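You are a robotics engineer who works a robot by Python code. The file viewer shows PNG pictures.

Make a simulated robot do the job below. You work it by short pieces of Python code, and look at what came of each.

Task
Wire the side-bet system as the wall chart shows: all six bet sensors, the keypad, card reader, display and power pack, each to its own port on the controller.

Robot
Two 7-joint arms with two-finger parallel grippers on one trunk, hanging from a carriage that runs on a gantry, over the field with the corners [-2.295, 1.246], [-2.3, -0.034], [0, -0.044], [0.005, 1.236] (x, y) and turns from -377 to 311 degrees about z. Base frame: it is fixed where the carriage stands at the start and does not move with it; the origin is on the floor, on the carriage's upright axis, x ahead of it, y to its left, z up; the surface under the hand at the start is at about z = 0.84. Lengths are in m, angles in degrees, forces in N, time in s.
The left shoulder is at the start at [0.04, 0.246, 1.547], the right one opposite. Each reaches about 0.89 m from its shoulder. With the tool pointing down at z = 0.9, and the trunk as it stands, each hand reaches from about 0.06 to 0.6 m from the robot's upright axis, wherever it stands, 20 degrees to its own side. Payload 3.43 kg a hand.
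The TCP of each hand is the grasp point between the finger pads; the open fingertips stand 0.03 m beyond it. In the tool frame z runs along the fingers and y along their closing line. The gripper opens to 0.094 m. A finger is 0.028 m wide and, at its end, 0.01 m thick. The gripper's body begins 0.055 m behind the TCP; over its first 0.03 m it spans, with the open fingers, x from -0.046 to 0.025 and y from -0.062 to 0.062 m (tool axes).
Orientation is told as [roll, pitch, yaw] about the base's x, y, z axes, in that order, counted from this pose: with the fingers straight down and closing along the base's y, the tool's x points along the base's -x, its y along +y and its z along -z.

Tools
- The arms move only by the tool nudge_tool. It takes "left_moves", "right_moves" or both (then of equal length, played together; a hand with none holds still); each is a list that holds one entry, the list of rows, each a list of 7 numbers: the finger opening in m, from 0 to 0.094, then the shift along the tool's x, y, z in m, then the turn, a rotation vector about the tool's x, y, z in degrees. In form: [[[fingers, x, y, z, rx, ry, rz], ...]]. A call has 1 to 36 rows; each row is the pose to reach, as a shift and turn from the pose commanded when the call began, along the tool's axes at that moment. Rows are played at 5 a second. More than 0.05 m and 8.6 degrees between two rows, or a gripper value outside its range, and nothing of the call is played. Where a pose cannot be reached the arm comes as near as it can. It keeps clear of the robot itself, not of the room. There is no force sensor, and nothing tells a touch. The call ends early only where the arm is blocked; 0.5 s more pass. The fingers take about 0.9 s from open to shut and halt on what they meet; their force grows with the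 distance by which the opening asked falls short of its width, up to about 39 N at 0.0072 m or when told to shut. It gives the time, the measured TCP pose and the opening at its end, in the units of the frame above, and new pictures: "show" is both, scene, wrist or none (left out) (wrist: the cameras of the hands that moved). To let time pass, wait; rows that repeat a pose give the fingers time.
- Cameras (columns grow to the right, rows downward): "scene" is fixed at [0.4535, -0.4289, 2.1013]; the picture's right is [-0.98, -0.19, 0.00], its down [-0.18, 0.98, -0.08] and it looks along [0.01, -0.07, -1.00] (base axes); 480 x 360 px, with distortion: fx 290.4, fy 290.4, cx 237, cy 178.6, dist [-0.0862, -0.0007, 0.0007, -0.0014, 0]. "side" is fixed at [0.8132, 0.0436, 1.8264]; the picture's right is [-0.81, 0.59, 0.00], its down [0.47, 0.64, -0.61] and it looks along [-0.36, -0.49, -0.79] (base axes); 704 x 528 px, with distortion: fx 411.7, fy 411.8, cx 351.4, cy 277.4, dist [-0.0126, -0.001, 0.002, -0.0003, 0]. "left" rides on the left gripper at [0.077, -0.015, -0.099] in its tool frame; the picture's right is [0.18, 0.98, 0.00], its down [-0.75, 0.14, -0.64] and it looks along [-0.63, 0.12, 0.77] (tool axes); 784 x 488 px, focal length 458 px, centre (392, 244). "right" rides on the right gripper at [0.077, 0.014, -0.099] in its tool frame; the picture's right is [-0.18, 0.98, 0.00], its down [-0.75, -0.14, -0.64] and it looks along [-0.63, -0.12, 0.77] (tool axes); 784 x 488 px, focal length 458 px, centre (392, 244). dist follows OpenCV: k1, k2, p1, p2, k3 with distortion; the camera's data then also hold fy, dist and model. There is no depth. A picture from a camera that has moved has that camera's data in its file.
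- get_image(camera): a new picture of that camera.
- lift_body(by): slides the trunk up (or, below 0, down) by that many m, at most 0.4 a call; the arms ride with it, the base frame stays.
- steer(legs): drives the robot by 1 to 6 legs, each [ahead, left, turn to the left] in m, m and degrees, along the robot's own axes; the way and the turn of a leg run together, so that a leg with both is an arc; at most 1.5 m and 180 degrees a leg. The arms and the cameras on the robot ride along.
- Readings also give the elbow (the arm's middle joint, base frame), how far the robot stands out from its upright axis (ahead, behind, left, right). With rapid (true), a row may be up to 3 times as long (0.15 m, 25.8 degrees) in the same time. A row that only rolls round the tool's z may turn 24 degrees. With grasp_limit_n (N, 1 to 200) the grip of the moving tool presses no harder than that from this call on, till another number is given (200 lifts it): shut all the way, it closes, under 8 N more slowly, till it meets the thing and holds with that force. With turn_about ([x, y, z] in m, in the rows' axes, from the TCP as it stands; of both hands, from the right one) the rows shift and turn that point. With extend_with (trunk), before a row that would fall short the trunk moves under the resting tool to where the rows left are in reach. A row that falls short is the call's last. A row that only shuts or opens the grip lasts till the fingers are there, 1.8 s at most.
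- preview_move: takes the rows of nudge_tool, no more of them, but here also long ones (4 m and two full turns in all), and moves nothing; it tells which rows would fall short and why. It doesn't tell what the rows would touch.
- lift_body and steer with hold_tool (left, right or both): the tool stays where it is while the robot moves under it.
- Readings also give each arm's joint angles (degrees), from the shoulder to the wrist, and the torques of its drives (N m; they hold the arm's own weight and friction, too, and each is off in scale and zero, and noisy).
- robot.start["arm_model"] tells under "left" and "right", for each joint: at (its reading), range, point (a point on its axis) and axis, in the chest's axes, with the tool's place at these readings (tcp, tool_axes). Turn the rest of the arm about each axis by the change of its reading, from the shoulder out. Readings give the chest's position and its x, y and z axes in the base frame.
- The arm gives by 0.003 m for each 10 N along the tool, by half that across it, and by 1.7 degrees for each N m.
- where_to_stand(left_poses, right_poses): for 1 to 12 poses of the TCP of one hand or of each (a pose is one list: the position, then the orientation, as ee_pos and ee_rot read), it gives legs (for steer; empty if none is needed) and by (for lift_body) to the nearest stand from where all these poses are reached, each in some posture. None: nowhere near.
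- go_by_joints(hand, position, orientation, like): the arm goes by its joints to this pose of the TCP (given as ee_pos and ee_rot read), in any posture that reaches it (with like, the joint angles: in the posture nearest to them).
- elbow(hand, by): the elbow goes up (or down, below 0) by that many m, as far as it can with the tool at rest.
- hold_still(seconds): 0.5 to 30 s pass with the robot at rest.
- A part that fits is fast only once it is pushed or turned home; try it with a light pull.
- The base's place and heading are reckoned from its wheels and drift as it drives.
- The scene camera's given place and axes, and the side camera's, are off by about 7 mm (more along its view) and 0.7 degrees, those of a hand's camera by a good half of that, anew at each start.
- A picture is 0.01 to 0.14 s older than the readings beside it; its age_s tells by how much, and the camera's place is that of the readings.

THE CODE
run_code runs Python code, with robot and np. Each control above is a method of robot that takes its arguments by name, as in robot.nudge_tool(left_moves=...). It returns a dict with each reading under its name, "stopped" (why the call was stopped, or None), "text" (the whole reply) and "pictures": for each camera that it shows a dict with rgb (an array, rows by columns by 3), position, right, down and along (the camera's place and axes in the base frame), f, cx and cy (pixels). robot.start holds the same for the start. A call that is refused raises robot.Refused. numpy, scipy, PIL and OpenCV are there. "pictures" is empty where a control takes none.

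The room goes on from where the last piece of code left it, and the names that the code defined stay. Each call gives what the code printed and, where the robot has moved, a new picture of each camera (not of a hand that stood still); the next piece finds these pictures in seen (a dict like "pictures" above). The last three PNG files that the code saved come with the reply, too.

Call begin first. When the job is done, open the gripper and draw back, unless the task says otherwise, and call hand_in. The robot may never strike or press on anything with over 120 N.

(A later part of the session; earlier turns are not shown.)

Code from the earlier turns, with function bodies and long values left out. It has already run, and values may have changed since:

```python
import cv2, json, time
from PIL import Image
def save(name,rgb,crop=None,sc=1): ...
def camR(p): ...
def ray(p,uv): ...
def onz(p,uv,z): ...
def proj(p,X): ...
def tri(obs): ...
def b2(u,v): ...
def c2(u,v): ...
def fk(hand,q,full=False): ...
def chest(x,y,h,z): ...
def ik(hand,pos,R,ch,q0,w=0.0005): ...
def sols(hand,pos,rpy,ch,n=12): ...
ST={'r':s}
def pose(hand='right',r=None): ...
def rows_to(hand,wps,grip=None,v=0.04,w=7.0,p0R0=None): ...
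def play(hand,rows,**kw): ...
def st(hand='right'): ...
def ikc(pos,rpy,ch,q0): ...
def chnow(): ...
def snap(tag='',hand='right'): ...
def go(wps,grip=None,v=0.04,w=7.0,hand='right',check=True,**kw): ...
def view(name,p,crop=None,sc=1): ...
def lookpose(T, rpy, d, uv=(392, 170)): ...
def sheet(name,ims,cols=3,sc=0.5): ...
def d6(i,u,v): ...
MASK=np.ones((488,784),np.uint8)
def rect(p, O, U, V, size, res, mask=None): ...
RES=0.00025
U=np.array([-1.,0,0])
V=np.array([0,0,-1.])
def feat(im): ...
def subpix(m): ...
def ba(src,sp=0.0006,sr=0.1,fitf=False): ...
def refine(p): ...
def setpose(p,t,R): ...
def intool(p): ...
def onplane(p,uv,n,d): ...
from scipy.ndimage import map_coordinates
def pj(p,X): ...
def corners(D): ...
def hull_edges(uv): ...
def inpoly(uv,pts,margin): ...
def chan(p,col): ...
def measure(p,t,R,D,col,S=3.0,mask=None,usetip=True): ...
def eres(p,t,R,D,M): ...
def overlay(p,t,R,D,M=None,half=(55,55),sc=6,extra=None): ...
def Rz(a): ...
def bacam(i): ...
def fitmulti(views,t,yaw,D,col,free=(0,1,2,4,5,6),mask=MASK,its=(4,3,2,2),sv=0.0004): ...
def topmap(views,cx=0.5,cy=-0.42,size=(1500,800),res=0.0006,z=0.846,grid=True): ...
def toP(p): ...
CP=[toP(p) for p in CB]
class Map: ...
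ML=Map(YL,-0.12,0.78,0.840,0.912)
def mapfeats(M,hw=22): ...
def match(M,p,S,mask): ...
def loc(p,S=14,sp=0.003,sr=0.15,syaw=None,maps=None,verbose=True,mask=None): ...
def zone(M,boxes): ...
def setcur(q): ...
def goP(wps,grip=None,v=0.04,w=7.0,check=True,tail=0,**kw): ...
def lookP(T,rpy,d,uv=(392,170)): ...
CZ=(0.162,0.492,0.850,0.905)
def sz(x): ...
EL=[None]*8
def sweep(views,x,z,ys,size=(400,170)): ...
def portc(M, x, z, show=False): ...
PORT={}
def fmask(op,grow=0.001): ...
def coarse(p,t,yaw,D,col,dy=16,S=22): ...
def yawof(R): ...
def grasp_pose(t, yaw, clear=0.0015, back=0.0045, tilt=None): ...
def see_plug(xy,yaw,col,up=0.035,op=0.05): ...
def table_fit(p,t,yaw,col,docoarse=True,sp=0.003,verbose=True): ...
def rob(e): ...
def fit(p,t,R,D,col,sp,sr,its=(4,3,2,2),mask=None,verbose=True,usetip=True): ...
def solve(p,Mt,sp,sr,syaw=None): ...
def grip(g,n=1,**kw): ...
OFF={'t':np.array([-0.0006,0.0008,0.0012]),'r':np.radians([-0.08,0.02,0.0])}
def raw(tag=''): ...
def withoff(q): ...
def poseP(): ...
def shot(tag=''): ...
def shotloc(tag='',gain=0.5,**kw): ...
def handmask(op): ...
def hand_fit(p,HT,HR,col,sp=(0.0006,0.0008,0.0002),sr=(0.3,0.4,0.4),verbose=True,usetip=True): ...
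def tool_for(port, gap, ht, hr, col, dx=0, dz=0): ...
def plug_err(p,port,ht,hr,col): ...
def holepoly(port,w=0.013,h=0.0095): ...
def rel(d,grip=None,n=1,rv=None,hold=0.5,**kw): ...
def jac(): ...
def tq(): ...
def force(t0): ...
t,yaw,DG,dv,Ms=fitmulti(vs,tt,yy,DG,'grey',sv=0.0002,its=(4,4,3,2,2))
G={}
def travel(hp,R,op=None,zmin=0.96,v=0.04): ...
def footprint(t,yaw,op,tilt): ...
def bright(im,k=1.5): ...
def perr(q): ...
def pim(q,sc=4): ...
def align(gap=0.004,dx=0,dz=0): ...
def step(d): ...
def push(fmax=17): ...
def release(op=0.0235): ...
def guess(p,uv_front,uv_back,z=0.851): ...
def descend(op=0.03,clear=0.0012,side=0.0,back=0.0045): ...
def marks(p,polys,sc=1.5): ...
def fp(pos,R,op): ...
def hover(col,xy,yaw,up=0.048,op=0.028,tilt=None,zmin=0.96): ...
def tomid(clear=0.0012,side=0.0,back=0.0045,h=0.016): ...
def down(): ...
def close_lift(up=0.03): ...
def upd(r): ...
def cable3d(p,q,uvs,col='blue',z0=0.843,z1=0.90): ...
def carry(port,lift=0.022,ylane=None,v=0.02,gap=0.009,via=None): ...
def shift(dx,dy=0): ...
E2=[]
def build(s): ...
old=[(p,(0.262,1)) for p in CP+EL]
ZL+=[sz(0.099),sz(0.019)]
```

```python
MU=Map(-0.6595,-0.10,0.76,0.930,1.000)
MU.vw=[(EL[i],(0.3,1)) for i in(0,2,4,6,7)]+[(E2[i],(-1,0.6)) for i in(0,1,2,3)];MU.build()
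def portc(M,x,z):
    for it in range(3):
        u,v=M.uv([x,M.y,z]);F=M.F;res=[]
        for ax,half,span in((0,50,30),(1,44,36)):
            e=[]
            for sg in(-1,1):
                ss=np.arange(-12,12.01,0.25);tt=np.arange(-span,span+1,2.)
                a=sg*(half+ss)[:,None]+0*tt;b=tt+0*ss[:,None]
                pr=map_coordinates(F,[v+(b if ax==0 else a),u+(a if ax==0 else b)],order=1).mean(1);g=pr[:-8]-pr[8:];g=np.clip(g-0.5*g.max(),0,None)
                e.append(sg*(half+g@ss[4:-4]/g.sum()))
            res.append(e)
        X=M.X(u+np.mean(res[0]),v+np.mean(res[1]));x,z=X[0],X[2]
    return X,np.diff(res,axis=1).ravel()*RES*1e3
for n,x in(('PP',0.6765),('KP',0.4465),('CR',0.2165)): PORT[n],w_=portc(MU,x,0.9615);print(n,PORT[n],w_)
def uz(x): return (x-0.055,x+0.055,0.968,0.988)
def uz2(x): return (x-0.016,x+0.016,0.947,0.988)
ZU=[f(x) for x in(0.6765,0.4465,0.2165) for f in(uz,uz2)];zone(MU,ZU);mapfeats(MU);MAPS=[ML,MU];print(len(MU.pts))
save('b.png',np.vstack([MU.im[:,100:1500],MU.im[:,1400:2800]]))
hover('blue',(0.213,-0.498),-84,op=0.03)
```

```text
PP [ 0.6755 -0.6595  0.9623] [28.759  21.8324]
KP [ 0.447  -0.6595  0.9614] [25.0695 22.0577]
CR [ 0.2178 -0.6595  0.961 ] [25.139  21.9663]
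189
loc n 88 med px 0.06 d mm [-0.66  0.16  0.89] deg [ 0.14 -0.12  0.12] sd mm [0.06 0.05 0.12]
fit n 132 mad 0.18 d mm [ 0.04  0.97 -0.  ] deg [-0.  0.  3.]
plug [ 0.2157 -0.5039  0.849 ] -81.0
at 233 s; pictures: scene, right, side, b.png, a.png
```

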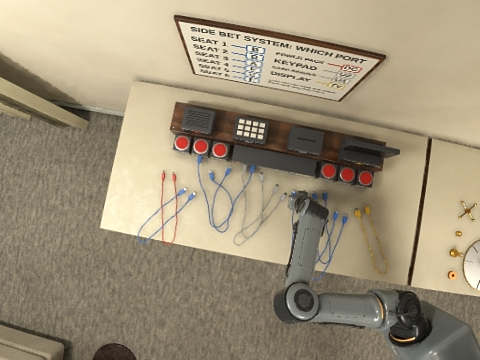

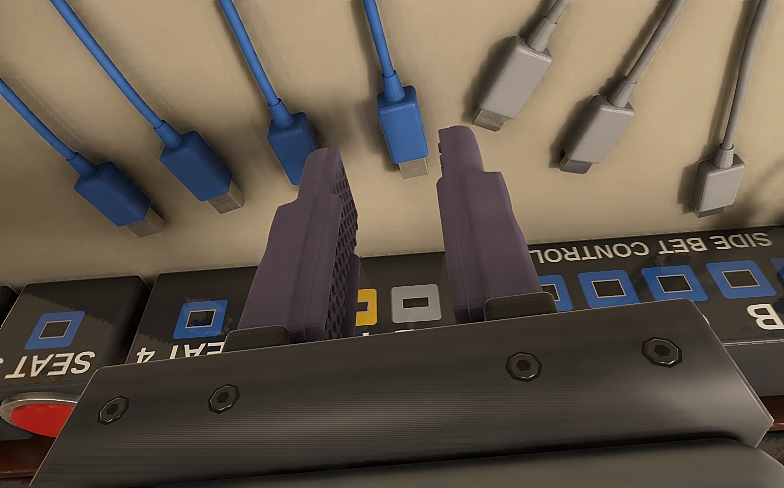

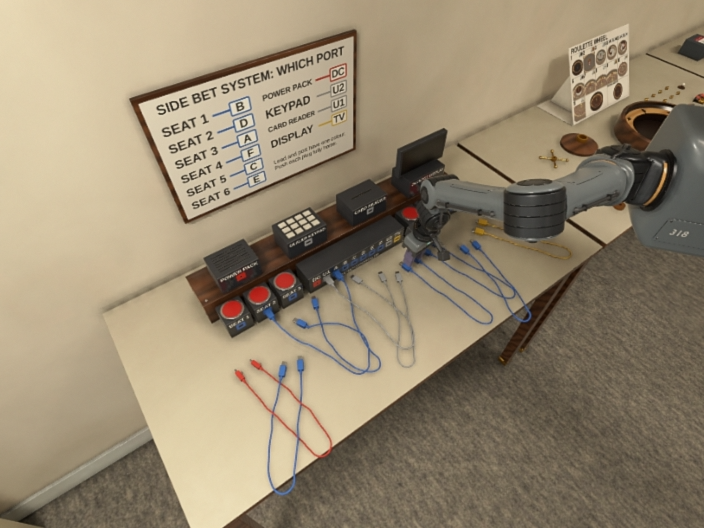

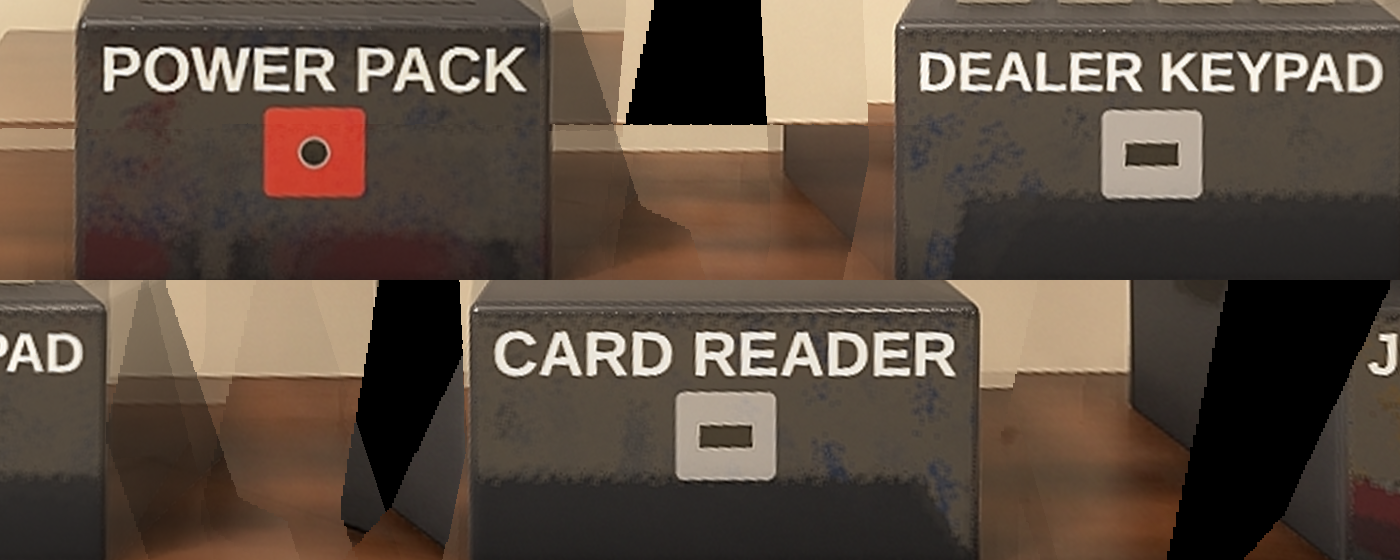

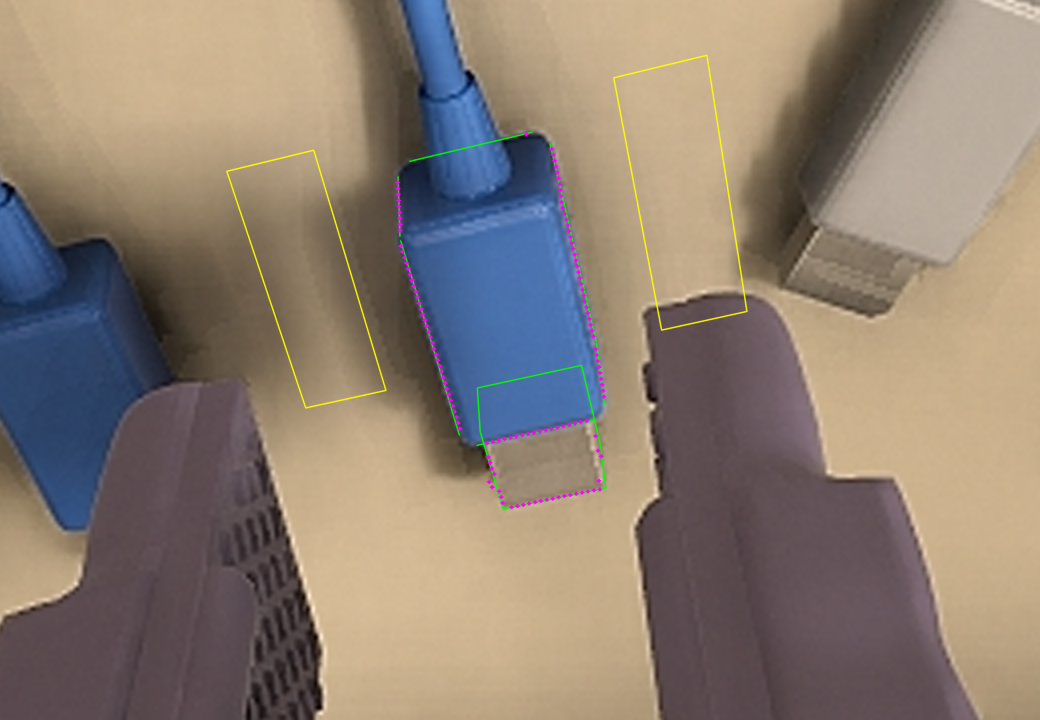

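```python
def align(gap=0.003,dx=0,dz=0,tol=0.45):
    for k in range(4):
        q=shotloc('al',verbose=(k==0));e,a=perr(q);print('align',np.round(e,2),np.round(a,2),q['located'])
        if not q['located']: raise RuntimeError('not located')
        er=np.array([dx,gap,dz])-e*1e-3
        if k>0 and max(abs(er[0]),abs(er[2]))<tol*1e-3 and e[1]<gap*1e3+2 and np.abs(a).max()<0.6: break
        if k==3: break
        if np.abs(a).max()>0.4: goP([tool_for(G['port'],gap,G['ht'],G['hr'],G['col'],dx,dz)],v=0.005,check=False);upd(robot.hold_still(seconds=0.5))
        else:
            if k>0: er=er*0.7;er[1]=min(er[1],-0.0006) if e[1]>1.8 else er[1]
            rel(er,n=2)
    hand_fit(q,G['ht'],G['hr'],G['col'])
    G.update(cmd=e.copy(),T0=tq(),e=e,ims=[pim(q)],aim=(dx,dz))
def pick(up=0.03,**kw): tomid(**kw);down();close_lift(up)
def plug(port,**kw):
    carry(port,**kw);align();ok=push();print('home:',ok)
    return ok
grip(0.027,2);setcur(G['ph']);G['op']=0.027
pick();ok=plug('F',lift=0.008)
```

```text
fit n 145 mad 0.19 d mm [-0.04 -0.12 -0.  ] deg [-0.   0.   0.1]
plug moved [-0.1  0.  -0. ] 0.1
fit n 158 mad 0.16 d mm [ 0.02  0.53 -0.  ] deg [-0.  0. -0.]
correcting [0.6 1.5 0.4]
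fit n 138 mad 0.13 d mm [ 0.25 -0.31 -0.  ] deg [-0.  0.  0.]
down: off by mm [ 0.9   1.23 -0.07] plug moved [ 0.3 -0.2 -0. ] -0.0 True
opening 0.0147
loc n 61 med px 0.08 d mm [-1.08 -0.36 -0.22] deg [-0.02 -0.   -0.07] sd mm [0.08 0.04 0.12]
fit n 41 mad 0.09 d mm [ 0.13  0.15 -0.02] deg [ 0.   0.1 -0.1]
in hand [-0.0193 -0.0004  0.0274] pitch 10.07
loc n 118 med px 0.07 d mm [-1.17  0.36 -0.68] deg [ 0.07  0.05 -0.02] sd mm [0.04 0.03 0.04]
over [ 1.2 21.4  8.8]
loc n 98 med px 0.08 d mm [ 0.63 -0.19  0.5 ] deg [-0.03 -0.02  0.06] sd mm [0.04 0.02 0.03]
align [-1.49 10.31 -1.03] [-0.08 -0.15 -0.33] True
align [ 0.76  1.99 -0.44] [-0.07 -0.14 -0.35] True
align [-0.09  0.79 -0.53] [-0.07 -0.14 -0.35] True
align [1.19 2.56 1.54] [-0.07 -0.14 -0.34] True
fit n 19 mad 0.22 d mm [ 0.06 -0.14 -0.01] deg [ 0.   0.  -0.1]
cmd [ 0.4 -0.4  0.5] seen [-0.18 -0.5   0.26] [-0.04 -0.18 -0.29] F [-0.7 -0.1  0.6] 
cmd [ 0.4 -3.4  0.5] seen [ 0.27 -1.88  0.22] [ 0.07 -0.12 -0.38] F [ 0.5 -2.5 -0.8] 
cmd [ 0.4 -6.4  0.5] seen [ 0.39 -4.79  0.21] [-0.05 -0.17 -0.34] F [ 0.  -2.9 -2.3] 
cmd [ 0.4 -9.4  0.5] seen [ 0.34 -5.5   0.22] [ 0.3  -0.26 -0.25] F [-0.6 -5.2 -1.5] 
cmd [  0.4 -12.4   0.5] seen [ 0.38 -6.86  0.18] [ 0.32 -0.21 -0.31] F [ 0.6 -8.1 -4.3] 
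cmd [  0.4 -15.4   0.5] seen [  0.43 -11.03   0.13] [ 0.29 -0.17 -0.35] F [ 1.1 -7.3 -4.4] 
cmd [  0.4 -18.4   0.5] seen [  0.45 -11.2    0.08] [ 0.52 -0.13 -0.32] F [  1.8 -12.2  -7.1] 
home: True
at 256 s; pictures: scene, right, side, a.png, b.png
```

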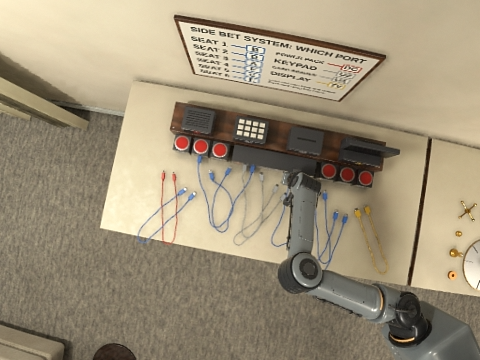

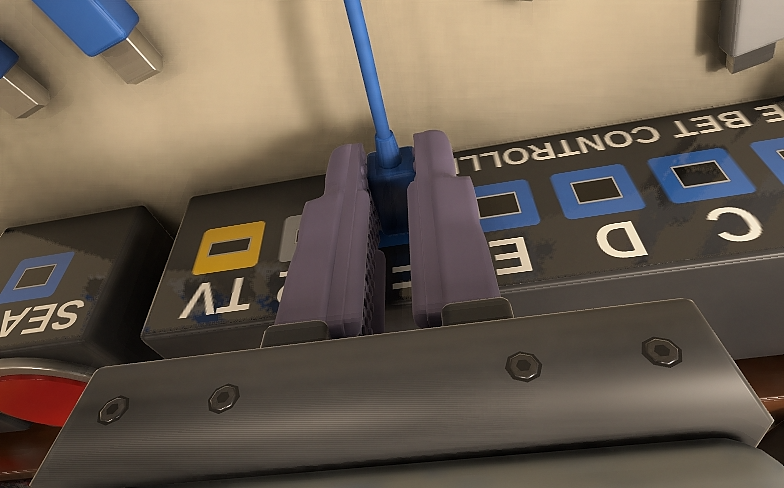

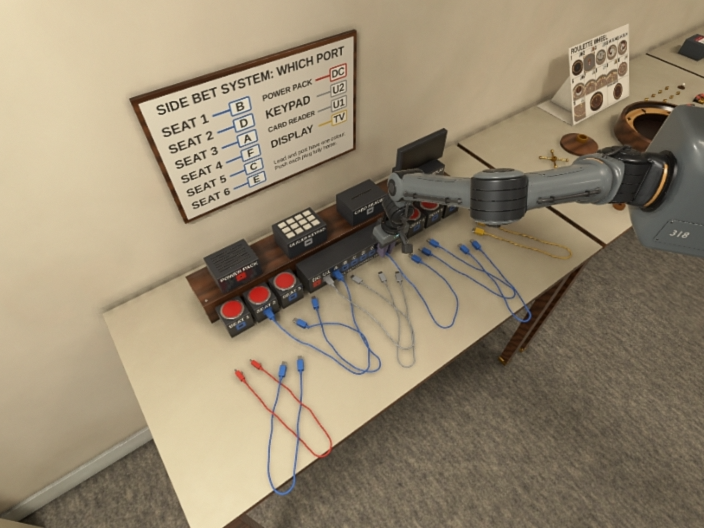

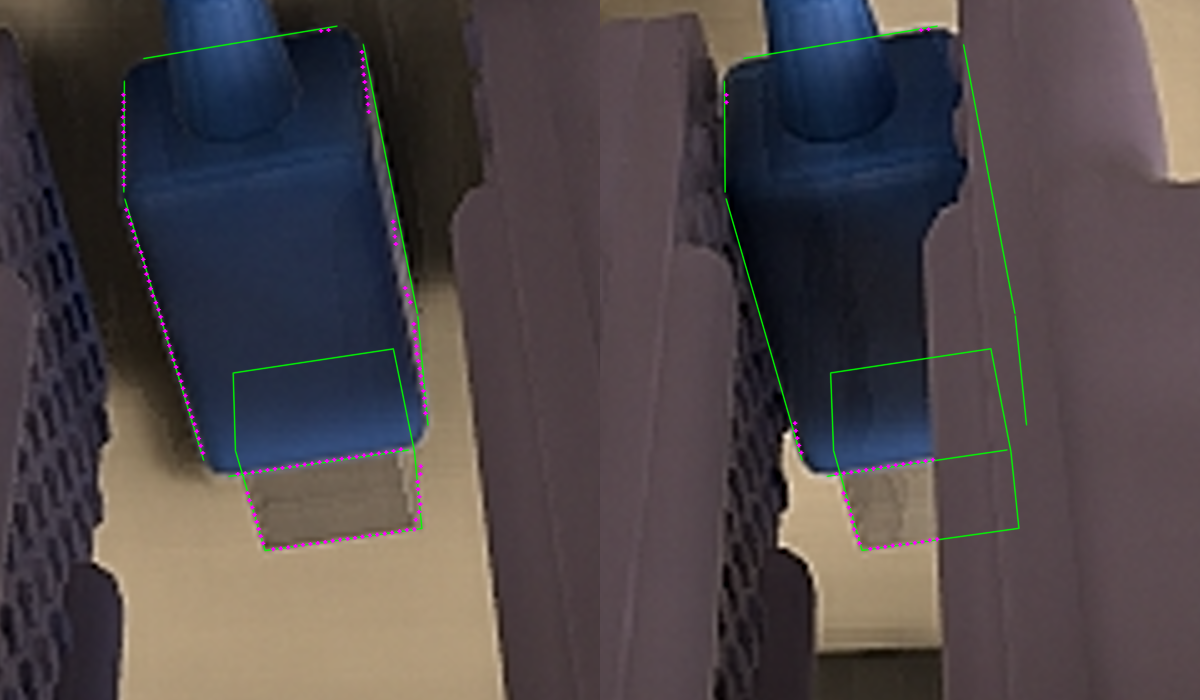

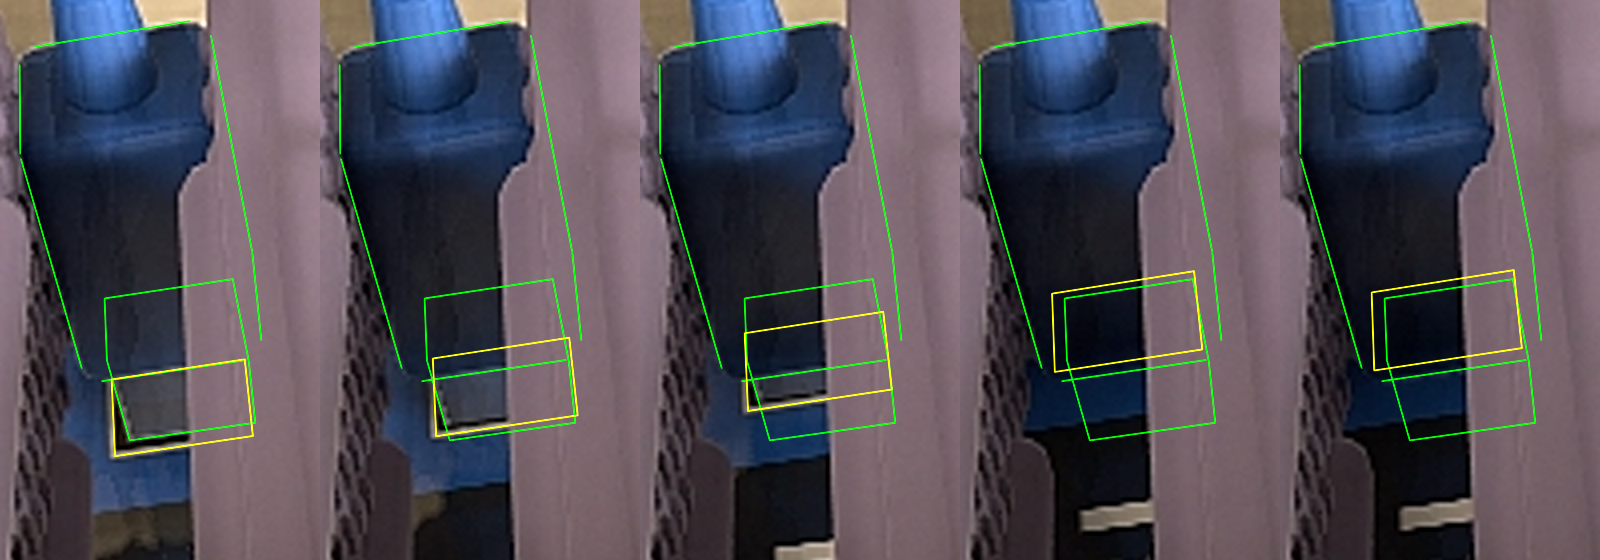

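```python
ph=G['ph'];print(release());pafter=shotloc('x',verbose=False)
xy,yw=guess(ph,(494,113),(533,45));print(xy,yw)
hover('grey',xy,yw,op=0.025)
```

```text
cmd [ 0.4 -8.9  0.5] seen [  0.43 -11.17   0.2 ] [-0.42 -0.3  -0.18] F [-2.4  2.9  0.1] 
cmd [  0.4 -10.9   0.5] seen [  0.42 -11.16   0.19] [-0.1  -0.27 -0.21] F [-2.2  0.2  0.5] 
loc n 158 med px 0.08 d mm [ 0.44 -0.24  0.17] deg [ 0.   -0.06  0.01] sd mm [0.02 0.03 0.02]
True
[ 0.2501 -0.487 ] -113.1249526578526
loc n 53 med px 0.05 d mm [ 0.41 -0.86 -0.3 ] deg [ 0.01 -0.02  0.07] sd mm [0.13 0.16 0.12]
fit n 40 mad 0.21 d mm [-0.38 -0.25 -0.  ] deg [0.  0.  0.9]
plug [ 0.2466 -0.4973  0.8471] -96.3
at 264 s; pictures: scene, right, side, c.png, a.png
```

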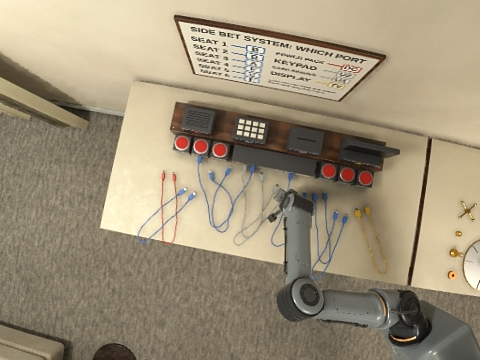

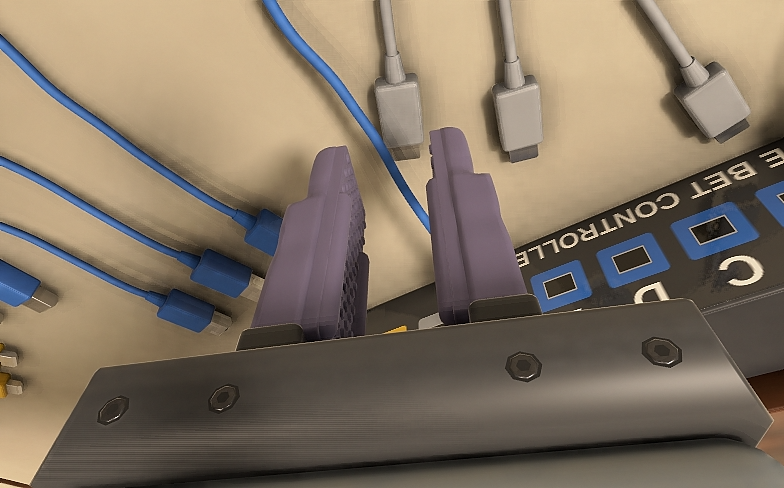

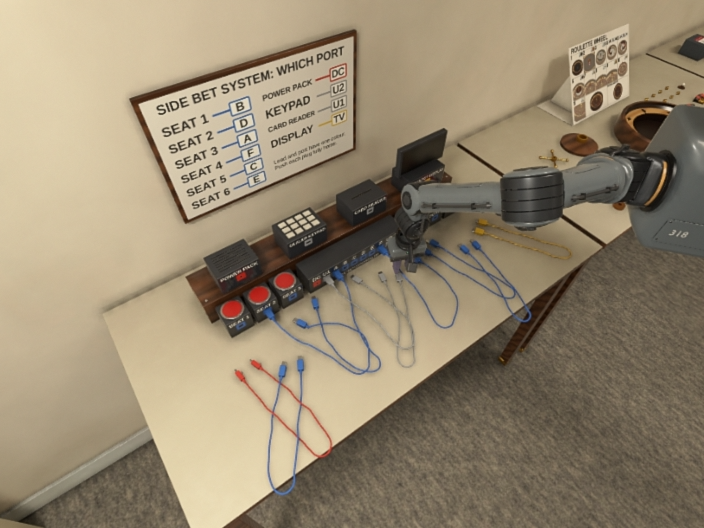

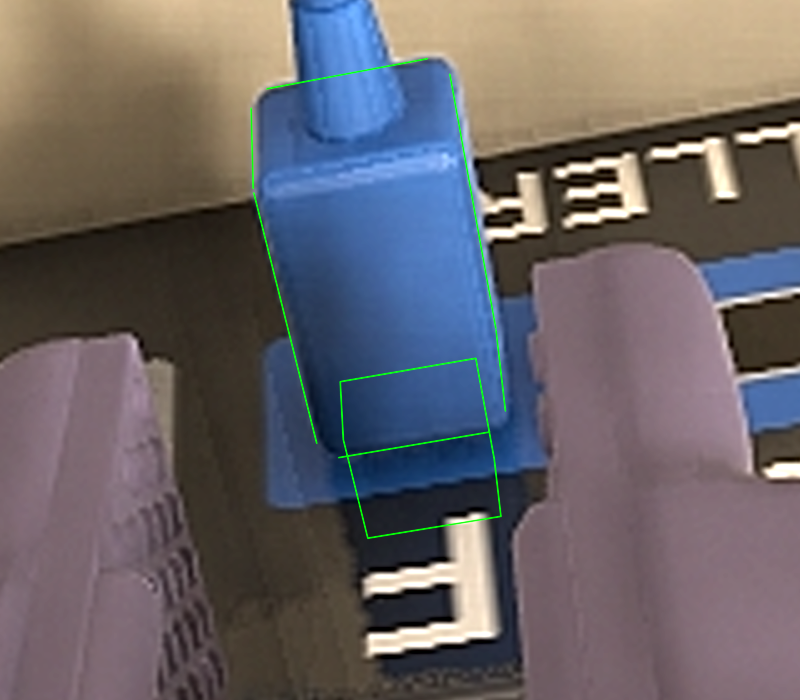

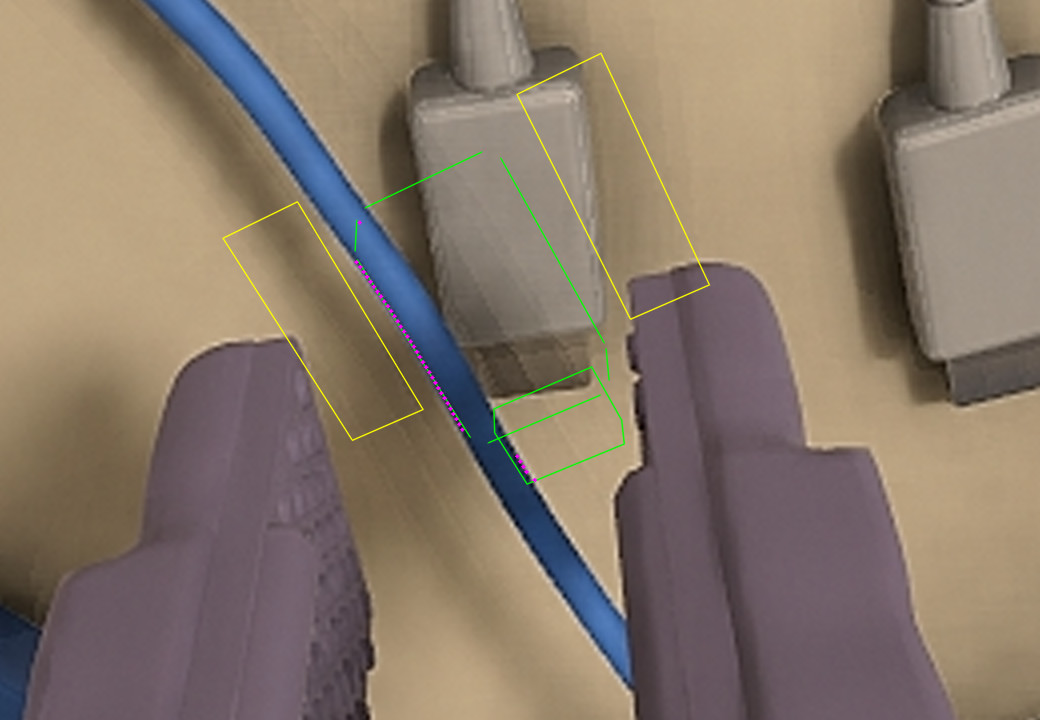

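```python
def chan(p,col):
    key='c2_'+col
    if key not in p:
        im=p['rgb'].astype(np.float32);r,g,b=im[...,0],im[...,1],im[...,2]
        if col=='grey':
            c=255*b/(r+8)*0.8;bad=cv2.dilate(((b>r+6)|(r-g>0.45*r)).astype(np.uint8),np.ones((3,3),np.uint8))>0;c[bad]=np.median(c[:120]);p[key]=c
        else: p[key]={'blue':b-r,'red':r-g,'yellow':g-b,'lum':im.mean(2)}[col]
    return p[key]
p=G['ph'];t,yaw,M=table_fit(p,(0.2501,-0.487),-113,'grey');print(t,yaw);G.update(t=t,yaw=yaw)
save('a.png',overlay(p,t,Rz(yaw),DG,M,half=(130,90),sc=4,extra=footprint(t,yaw,0.025,6)))
cur=poseP();goP([(cur[0]+[0.045,0.0,0.02],None)]);upd(robot.hold_still(seconds=0.5));p2=shotloc('x')
print(cable3d(p,p2,[(275,10),(300,45),(335,82),(362,118),(385,158),(410,200)]))
print(footprint(t,yaw,0.025,6))
```

```text
fit n 109 mad 0.27 d mm [0.17 0.11 0.  ] deg [0.  0.  1.5]
[ 0.2508 -0.4877  0.8471] -115.45345002096602
loc n 70 med px 0.04 d mm [ 0.16 -0.95  0.14] deg [-0.09  0.01  0.12] sd mm [0.1  0.11 0.1 ]
[[  0.2443  -0.4187   0.8525 102.9999]
 [  0.2444  -0.4315   0.8545  99.1528]
 [  0.247   -0.4475   0.8575 100.6195]
 [  0.2477  -0.4624   0.8615  99.9247]
 [  0.2463  -0.4812   0.8635  65.5464]
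 [  0.2526  -0.4877   0.8865  -5.4242]]
[array([[ 0.253 , -0.454 ,  0.8435],
       [ 0.2449, -0.4501,  0.8435],
       [ 0.2333, -0.4744,  0.8463],
       [ 0.2415, -0.4782,  0.8463]]), array([[ 0.2756, -0.4647,  0.8435],
       [ 0.2837, -0.4686,  0.8435],
       [ 0.2722, -0.4928,  0.8463],
       [ 0.264 , -0.489 ,  0.8463]])]
at 266 s; pictures: scene, right, side, a.png
```

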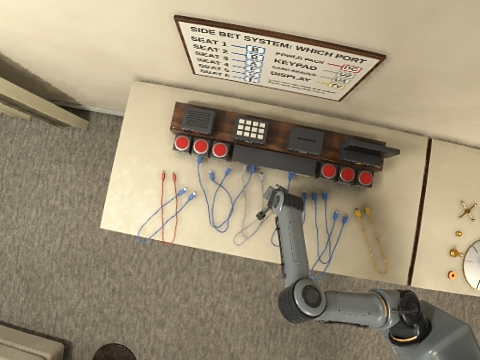

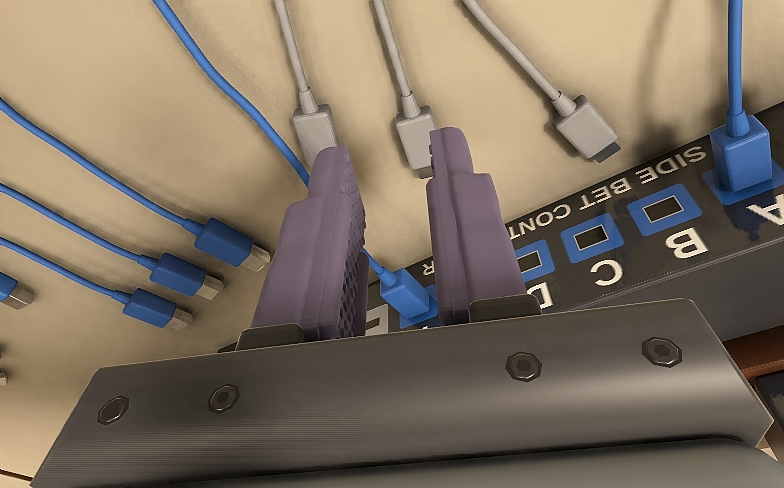

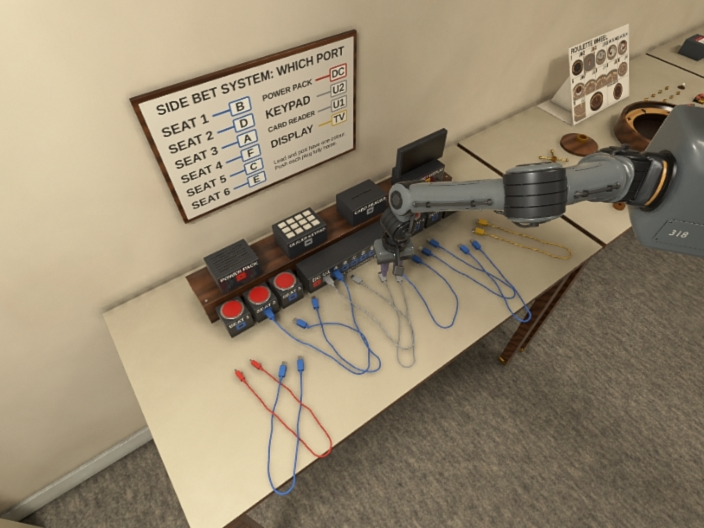

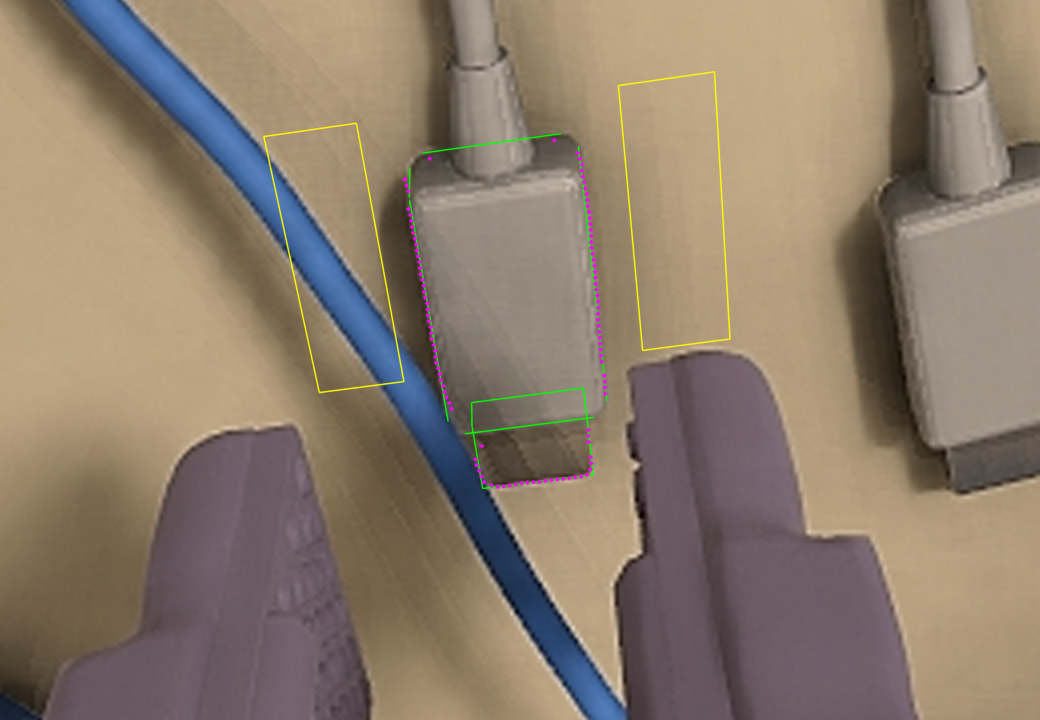

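```python
def slide_in(side,h=0.0108):
    tomid_nofit(side,h)
    G['gp']=(0.0012,0,0.0045);pos,R=grasp_pose(G['t'],G['yaw'],0.0012,0.0045,G['tilt'])
    goP([(pos+[0,0,h],R)],v=0.005);upd(robot.hold_still(seconds=0.5));p=shotloc('mid',verbose=False);G['pm']=p
    t,yaw,M=table_fit(p,G['t'],G['yaw'],G['col'],False);print('plug moved',np.round((t-G['t'])*1e3,1),round(yaw-G['yaw'],1));G.update(t=t,yaw=yaw)
    sheet('a.png',[G['p_side']['rgb'][:350,190:590],p['rgb'][:350,190:590]],2,1.8)
def tomid_nofit(side,h):
    sv=Rz(G['yaw'])[:,1]*side;pos,R=grasp_pose(G['t'],G['yaw'],0.0012,0.0045,G['tilt']);z=poseP()[0][2]
    goP([([*(pos+sv)[:2],z],R),(pos+sv+[0,0,h+0.004],R)],v=0.012);upd(robot.hold_still(seconds=0.5));p=shotloc('side',verbose=False)
    goP([(pos+sv+[0,0,h],R)],v=0.012);upd(robot.hold_still(seconds=0.5));p=shotloc('side',verbose=False);G['p_side']=p;print('side err',np.round((p['tcp']-pos-sv-[0,0,h])*1e3,1))
slide_in(0.022)
```

```text
side err [-0.6 -0.3  0.5]
fit n 105 mad 0.36 d mm [-0.18  0.15  0.  ] deg [0.  0.  0.2]
plug moved [0.2 0.1 0. ] 0.2
at 271 s; pictures: scene, right, side, a.png
```

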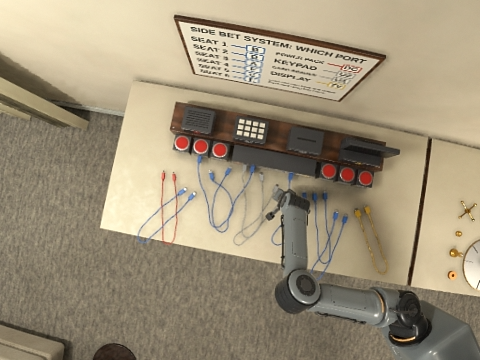

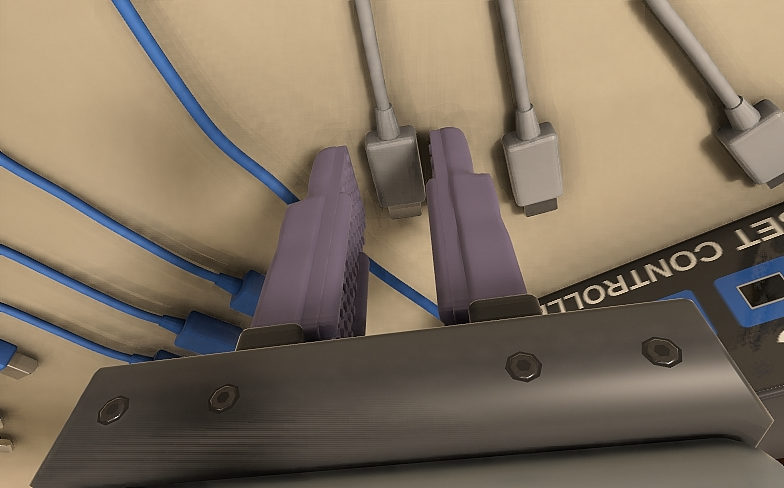

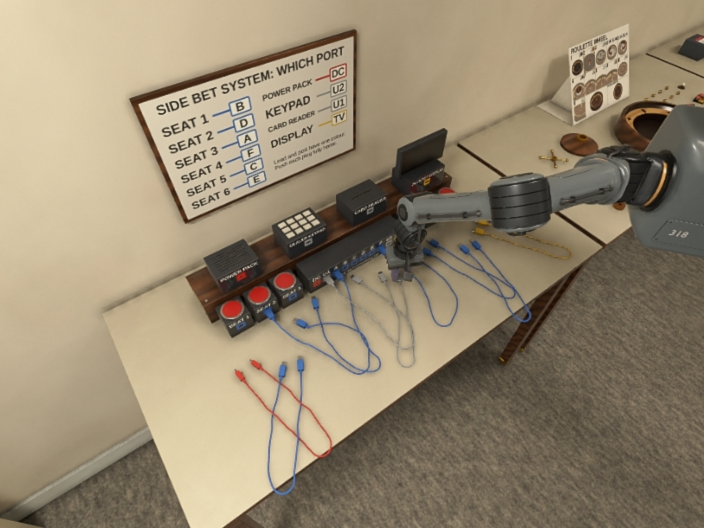

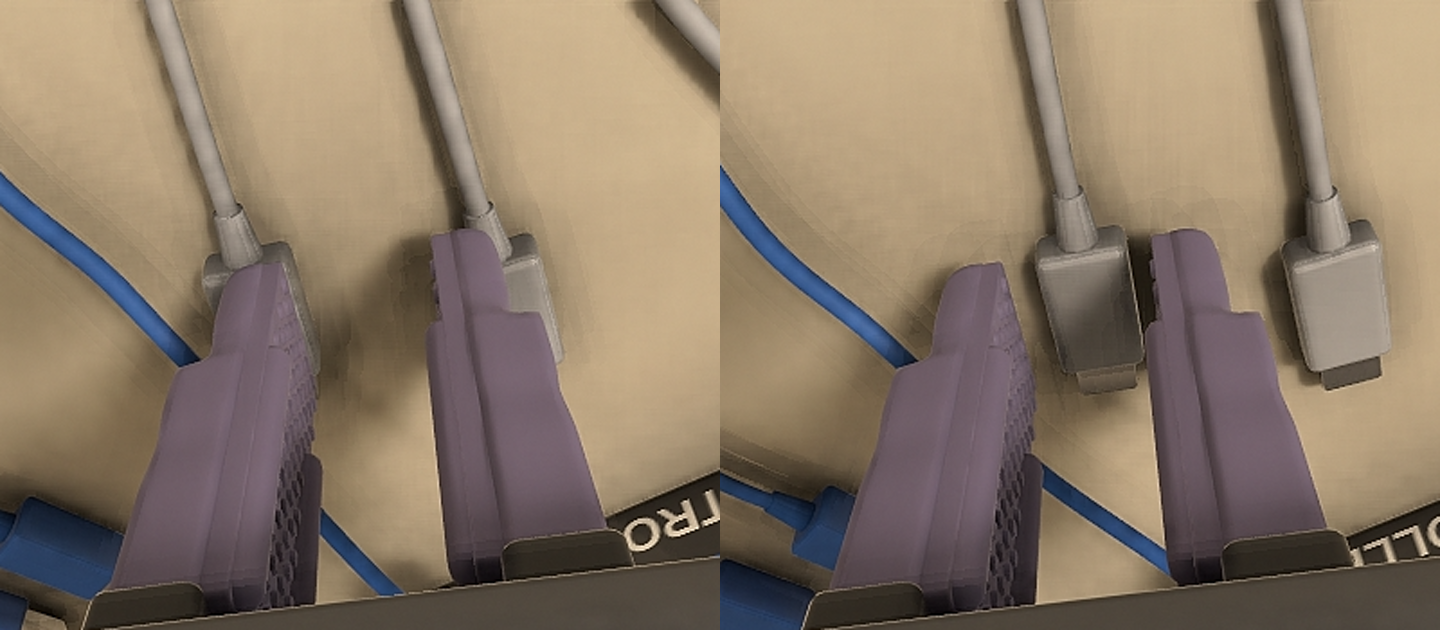

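```python
down();close_lift(0.013);rel([0.015,0.008,0.002],n=3);rel([0,0,0.04],n=4);p=shotloc('up');hand_fit(p,G['ht'],G['hr'],'grey')
```

```text
fit n 93 mad 0.23 d mm [-0.18 -0.2   0.  ] deg [ 0.   0.  -0.2]
correcting [ 0.2  0.1 -1.1]
fit n 99 mad 0.23 d mm [-0.17  0.1   0.  ] deg [0.  0.  0.2]
down: off by mm [-0.05 -0.12 -0.43] plug moved [ 0.1  0.4 -0. ] 0.0 True
opening 0.0158
loc n 26 med px 0.03 d mm [-1.14 -0.03 -0.36] deg [-0.04 -0.01  0.04] sd mm [0.2  0.18 0.22]
fit n 29 mad 0.25 d mm [0.12 0.01 0.  ] deg [0.  0.1 0. ]
in hand [-0.018  -0.0005  0.0266] pitch 6.36
loc n 63 med px 0.04 d mm [-0.09 -0.41 -0.27] deg [ 0.07  0.05 -0.06] sd mm [0.13 0.14 0.13]
fit n 25 mad 0.15 d mm [0.02 0.07 0.02] deg [ 0.  -0.1  0. ]
at 280 s; pictures: scene, right, side, a.png
```

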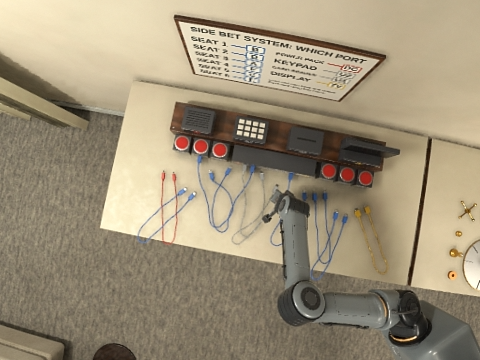

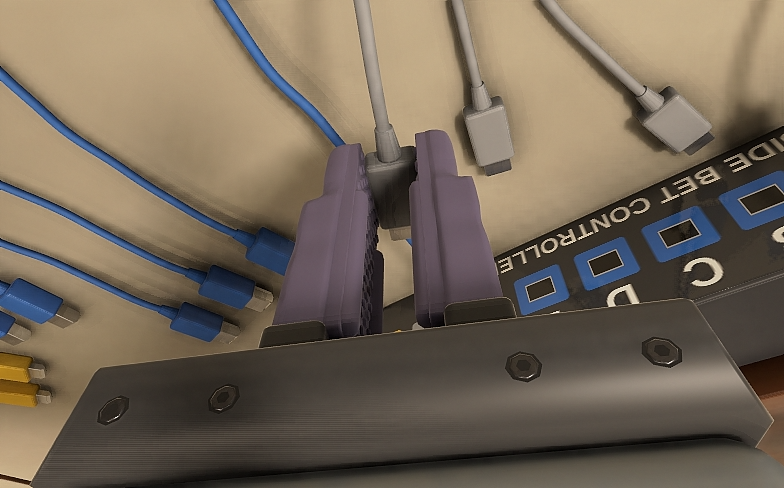

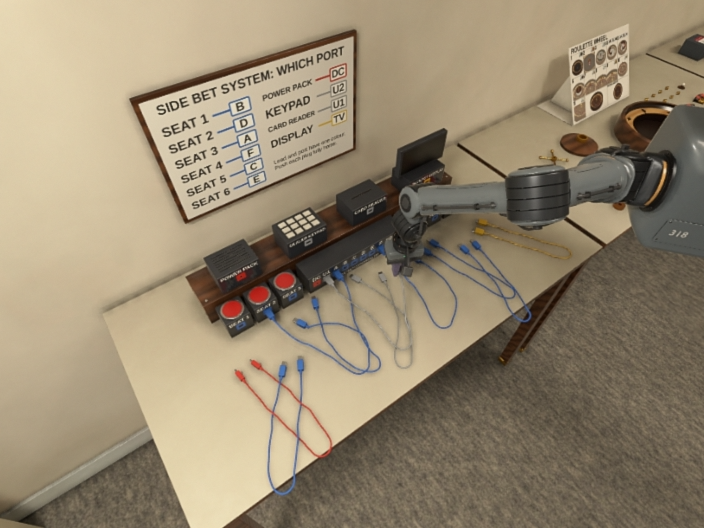

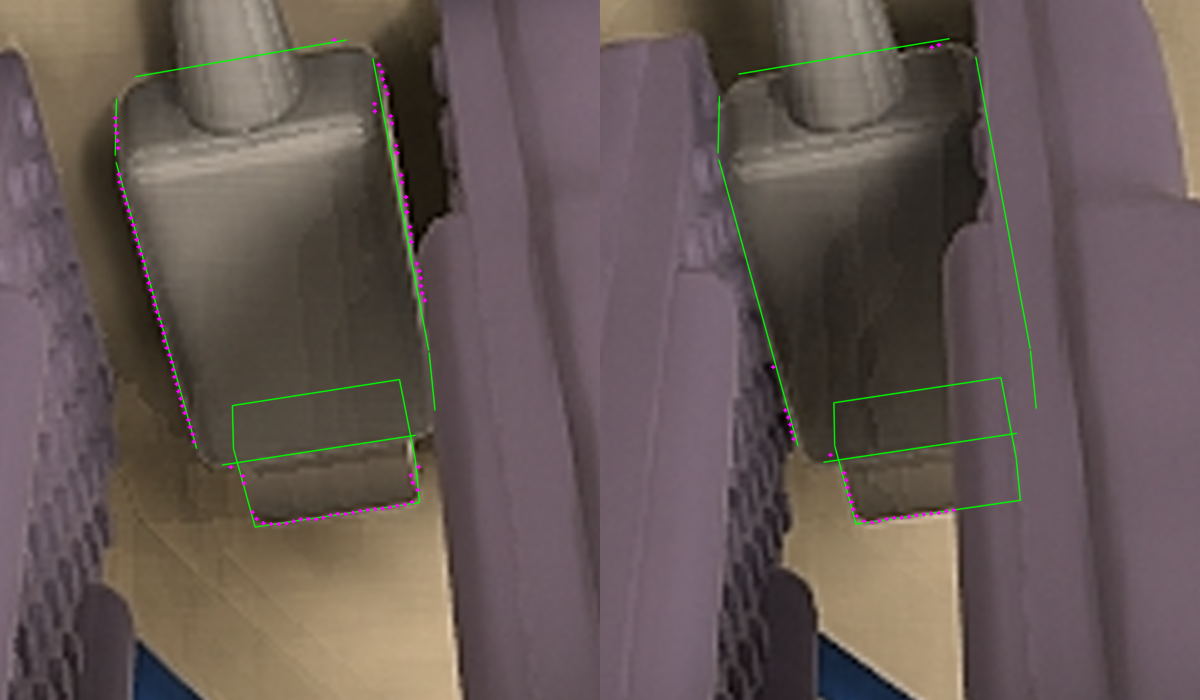

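```python
ok=plug('U2',lift=0.025)
```

```text
loc n 133 med px 0.11 d mm [0.18 1.38 1.17] deg [ 0.05  0.16 -0.12] sd mm [0.03 0.03 0.03]
over [-0.3 22.  24.6]
loc n 106 med px 0.10 d mm [ 0.48  1.75 -0.36] deg [ 0.03  0.1  -0.13] sd mm [0.03 0.02 0.02]
align [1.18 8.65 1.27] [-0.33 -0.15 -0.17] True
align [-1.26  2.75  0.02] [-0.33 -0.16 -0.15] True
align [ 0.3   3.09 -0.08] [-0.33 -0.16 -0.15] True
fit n 31 mad 0.08 d mm [ 0.21 -0.22  0.01] deg [ 0.   0.1 -0. ]
cmd [ 0.1  0.1 -0. ] seen [1.09 1.32 0.59] [-0.32 -0.16 -0.16] F [ 0.3 -1.3 -1.3] 
cmd [-0.7 -2.9 -0.4] seen [ 0.6  -0.34  0.54] [-0.17 -0.14 -0.17] F [ 0.8 -5.1 -4.7] 
cmd [-0.7 -5.9 -0.4] seen [ 0.33 -1.99  0.56] [-0.01 -0.09 -0.23] F [ 1.4 -7.1 -5.6] 
cmd [-0.7 -8.9 -0.4] seen [ 0.29 -5.56  0.57] [ 0.09 -0.19 -0.11] F [ 0.5 -7.4 -5.1] 
cmd [ -0.7 -11.9  -0.4] seen [ 0.29 -7.01  0.56] [ 0.19 -0.17 -0.06] F [ 0.6 -8.7 -5.6] 
cmd [ -0.7 -14.9  -0.4] seen [ 0.31 -7.05  0.49] [ 0.45 -0.07 -0.07] F [  2.6 -14.9 -10.3] 
home: True
at 293 s; pictures: scene, right, side, b.png
```

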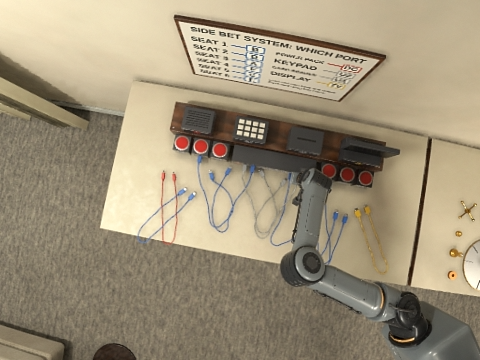

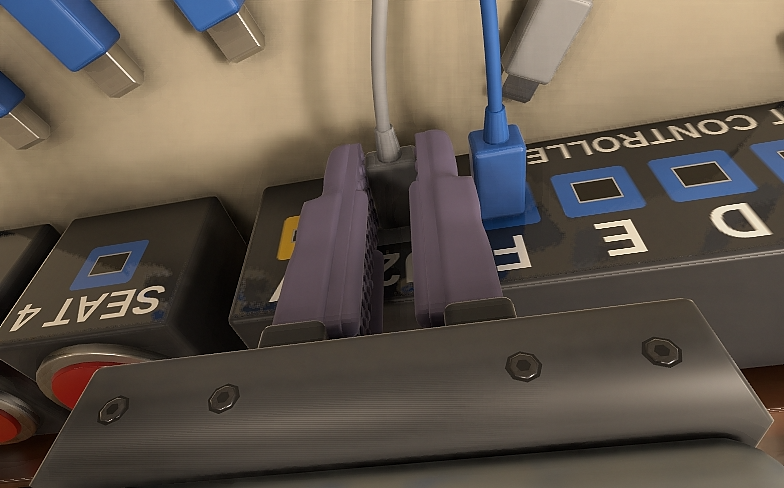

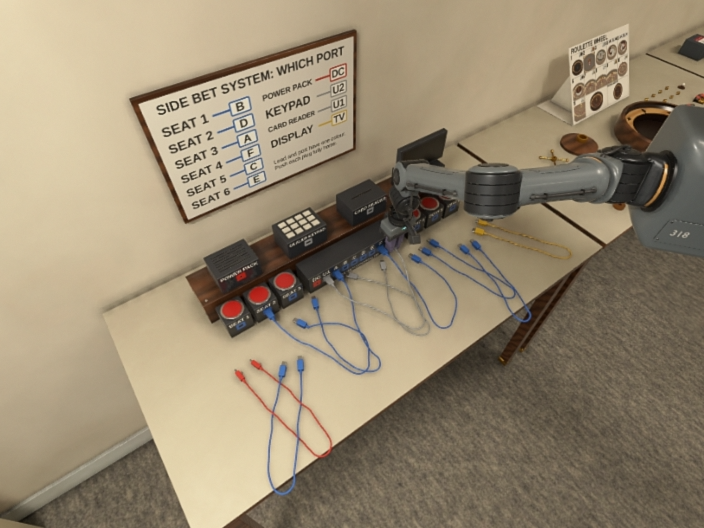

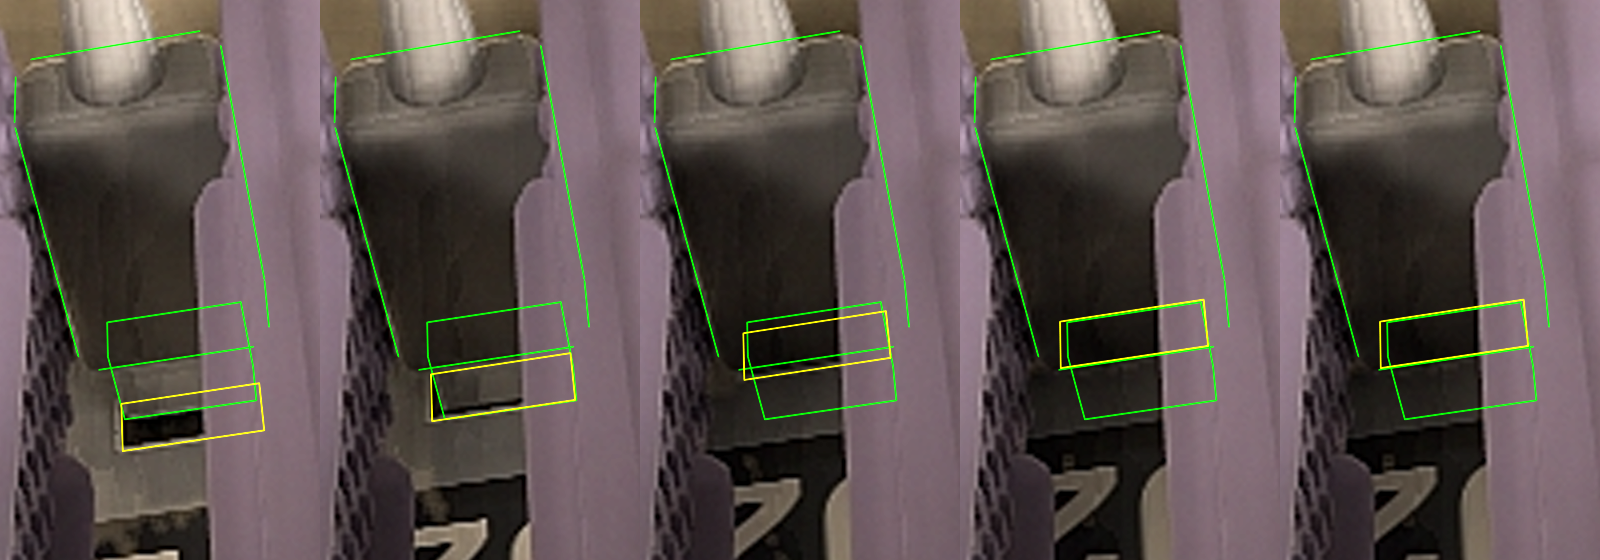

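```python
print(release())
def survey(poses,cx,cy=-0.44,size=(1400,900),res=0.0004):
    c=poseP()[0];goP([([c[0],max(c[1],-0.50),max(c[2],1.0)],None)]);Vs=[]
    for pos,rpy in poses:
        goP([(pos,rpy)],grip=0.094,tail=1);upd(robot.hold_still(seconds=0.5));q=shotloc('sv',verbose=False);q['mask']=MASK;Vs.append(q)
    Image.fromarray(topmap(Vs,cx=cx,cy=cy,size=size,res=res)).save('a.png');return Vs
V2=survey([([0.29,-0.48,1.03],[0,8,-90]),([0.31,-0.36,1.08],[0,12,-90]),([0.39,-0.47,1.03],[0,8,-90])],0.32,-0.42)
```

```text
cmd [-0.7 -4.8 -0.4] seen [ 0.29 -6.99  0.62] [-0.57 -0.16 -0.09] F [-0.1  2.1 -2. ] 
cmd [-0.7 -6.8 -0.4] seen [ 0.28 -6.98  0.6 ] [-0.48 -0.01 -0.21] F [ 1.5  0.2 -3. ] 
loc n 130 med px 0.09 d mm [-0.46 -0.7  -0.22] deg [0.06 0.03 0.01] sd mm [0.03 0.03 0.02]
True
at 305 s; pictures: scene, right, side, c.png, a.png
```

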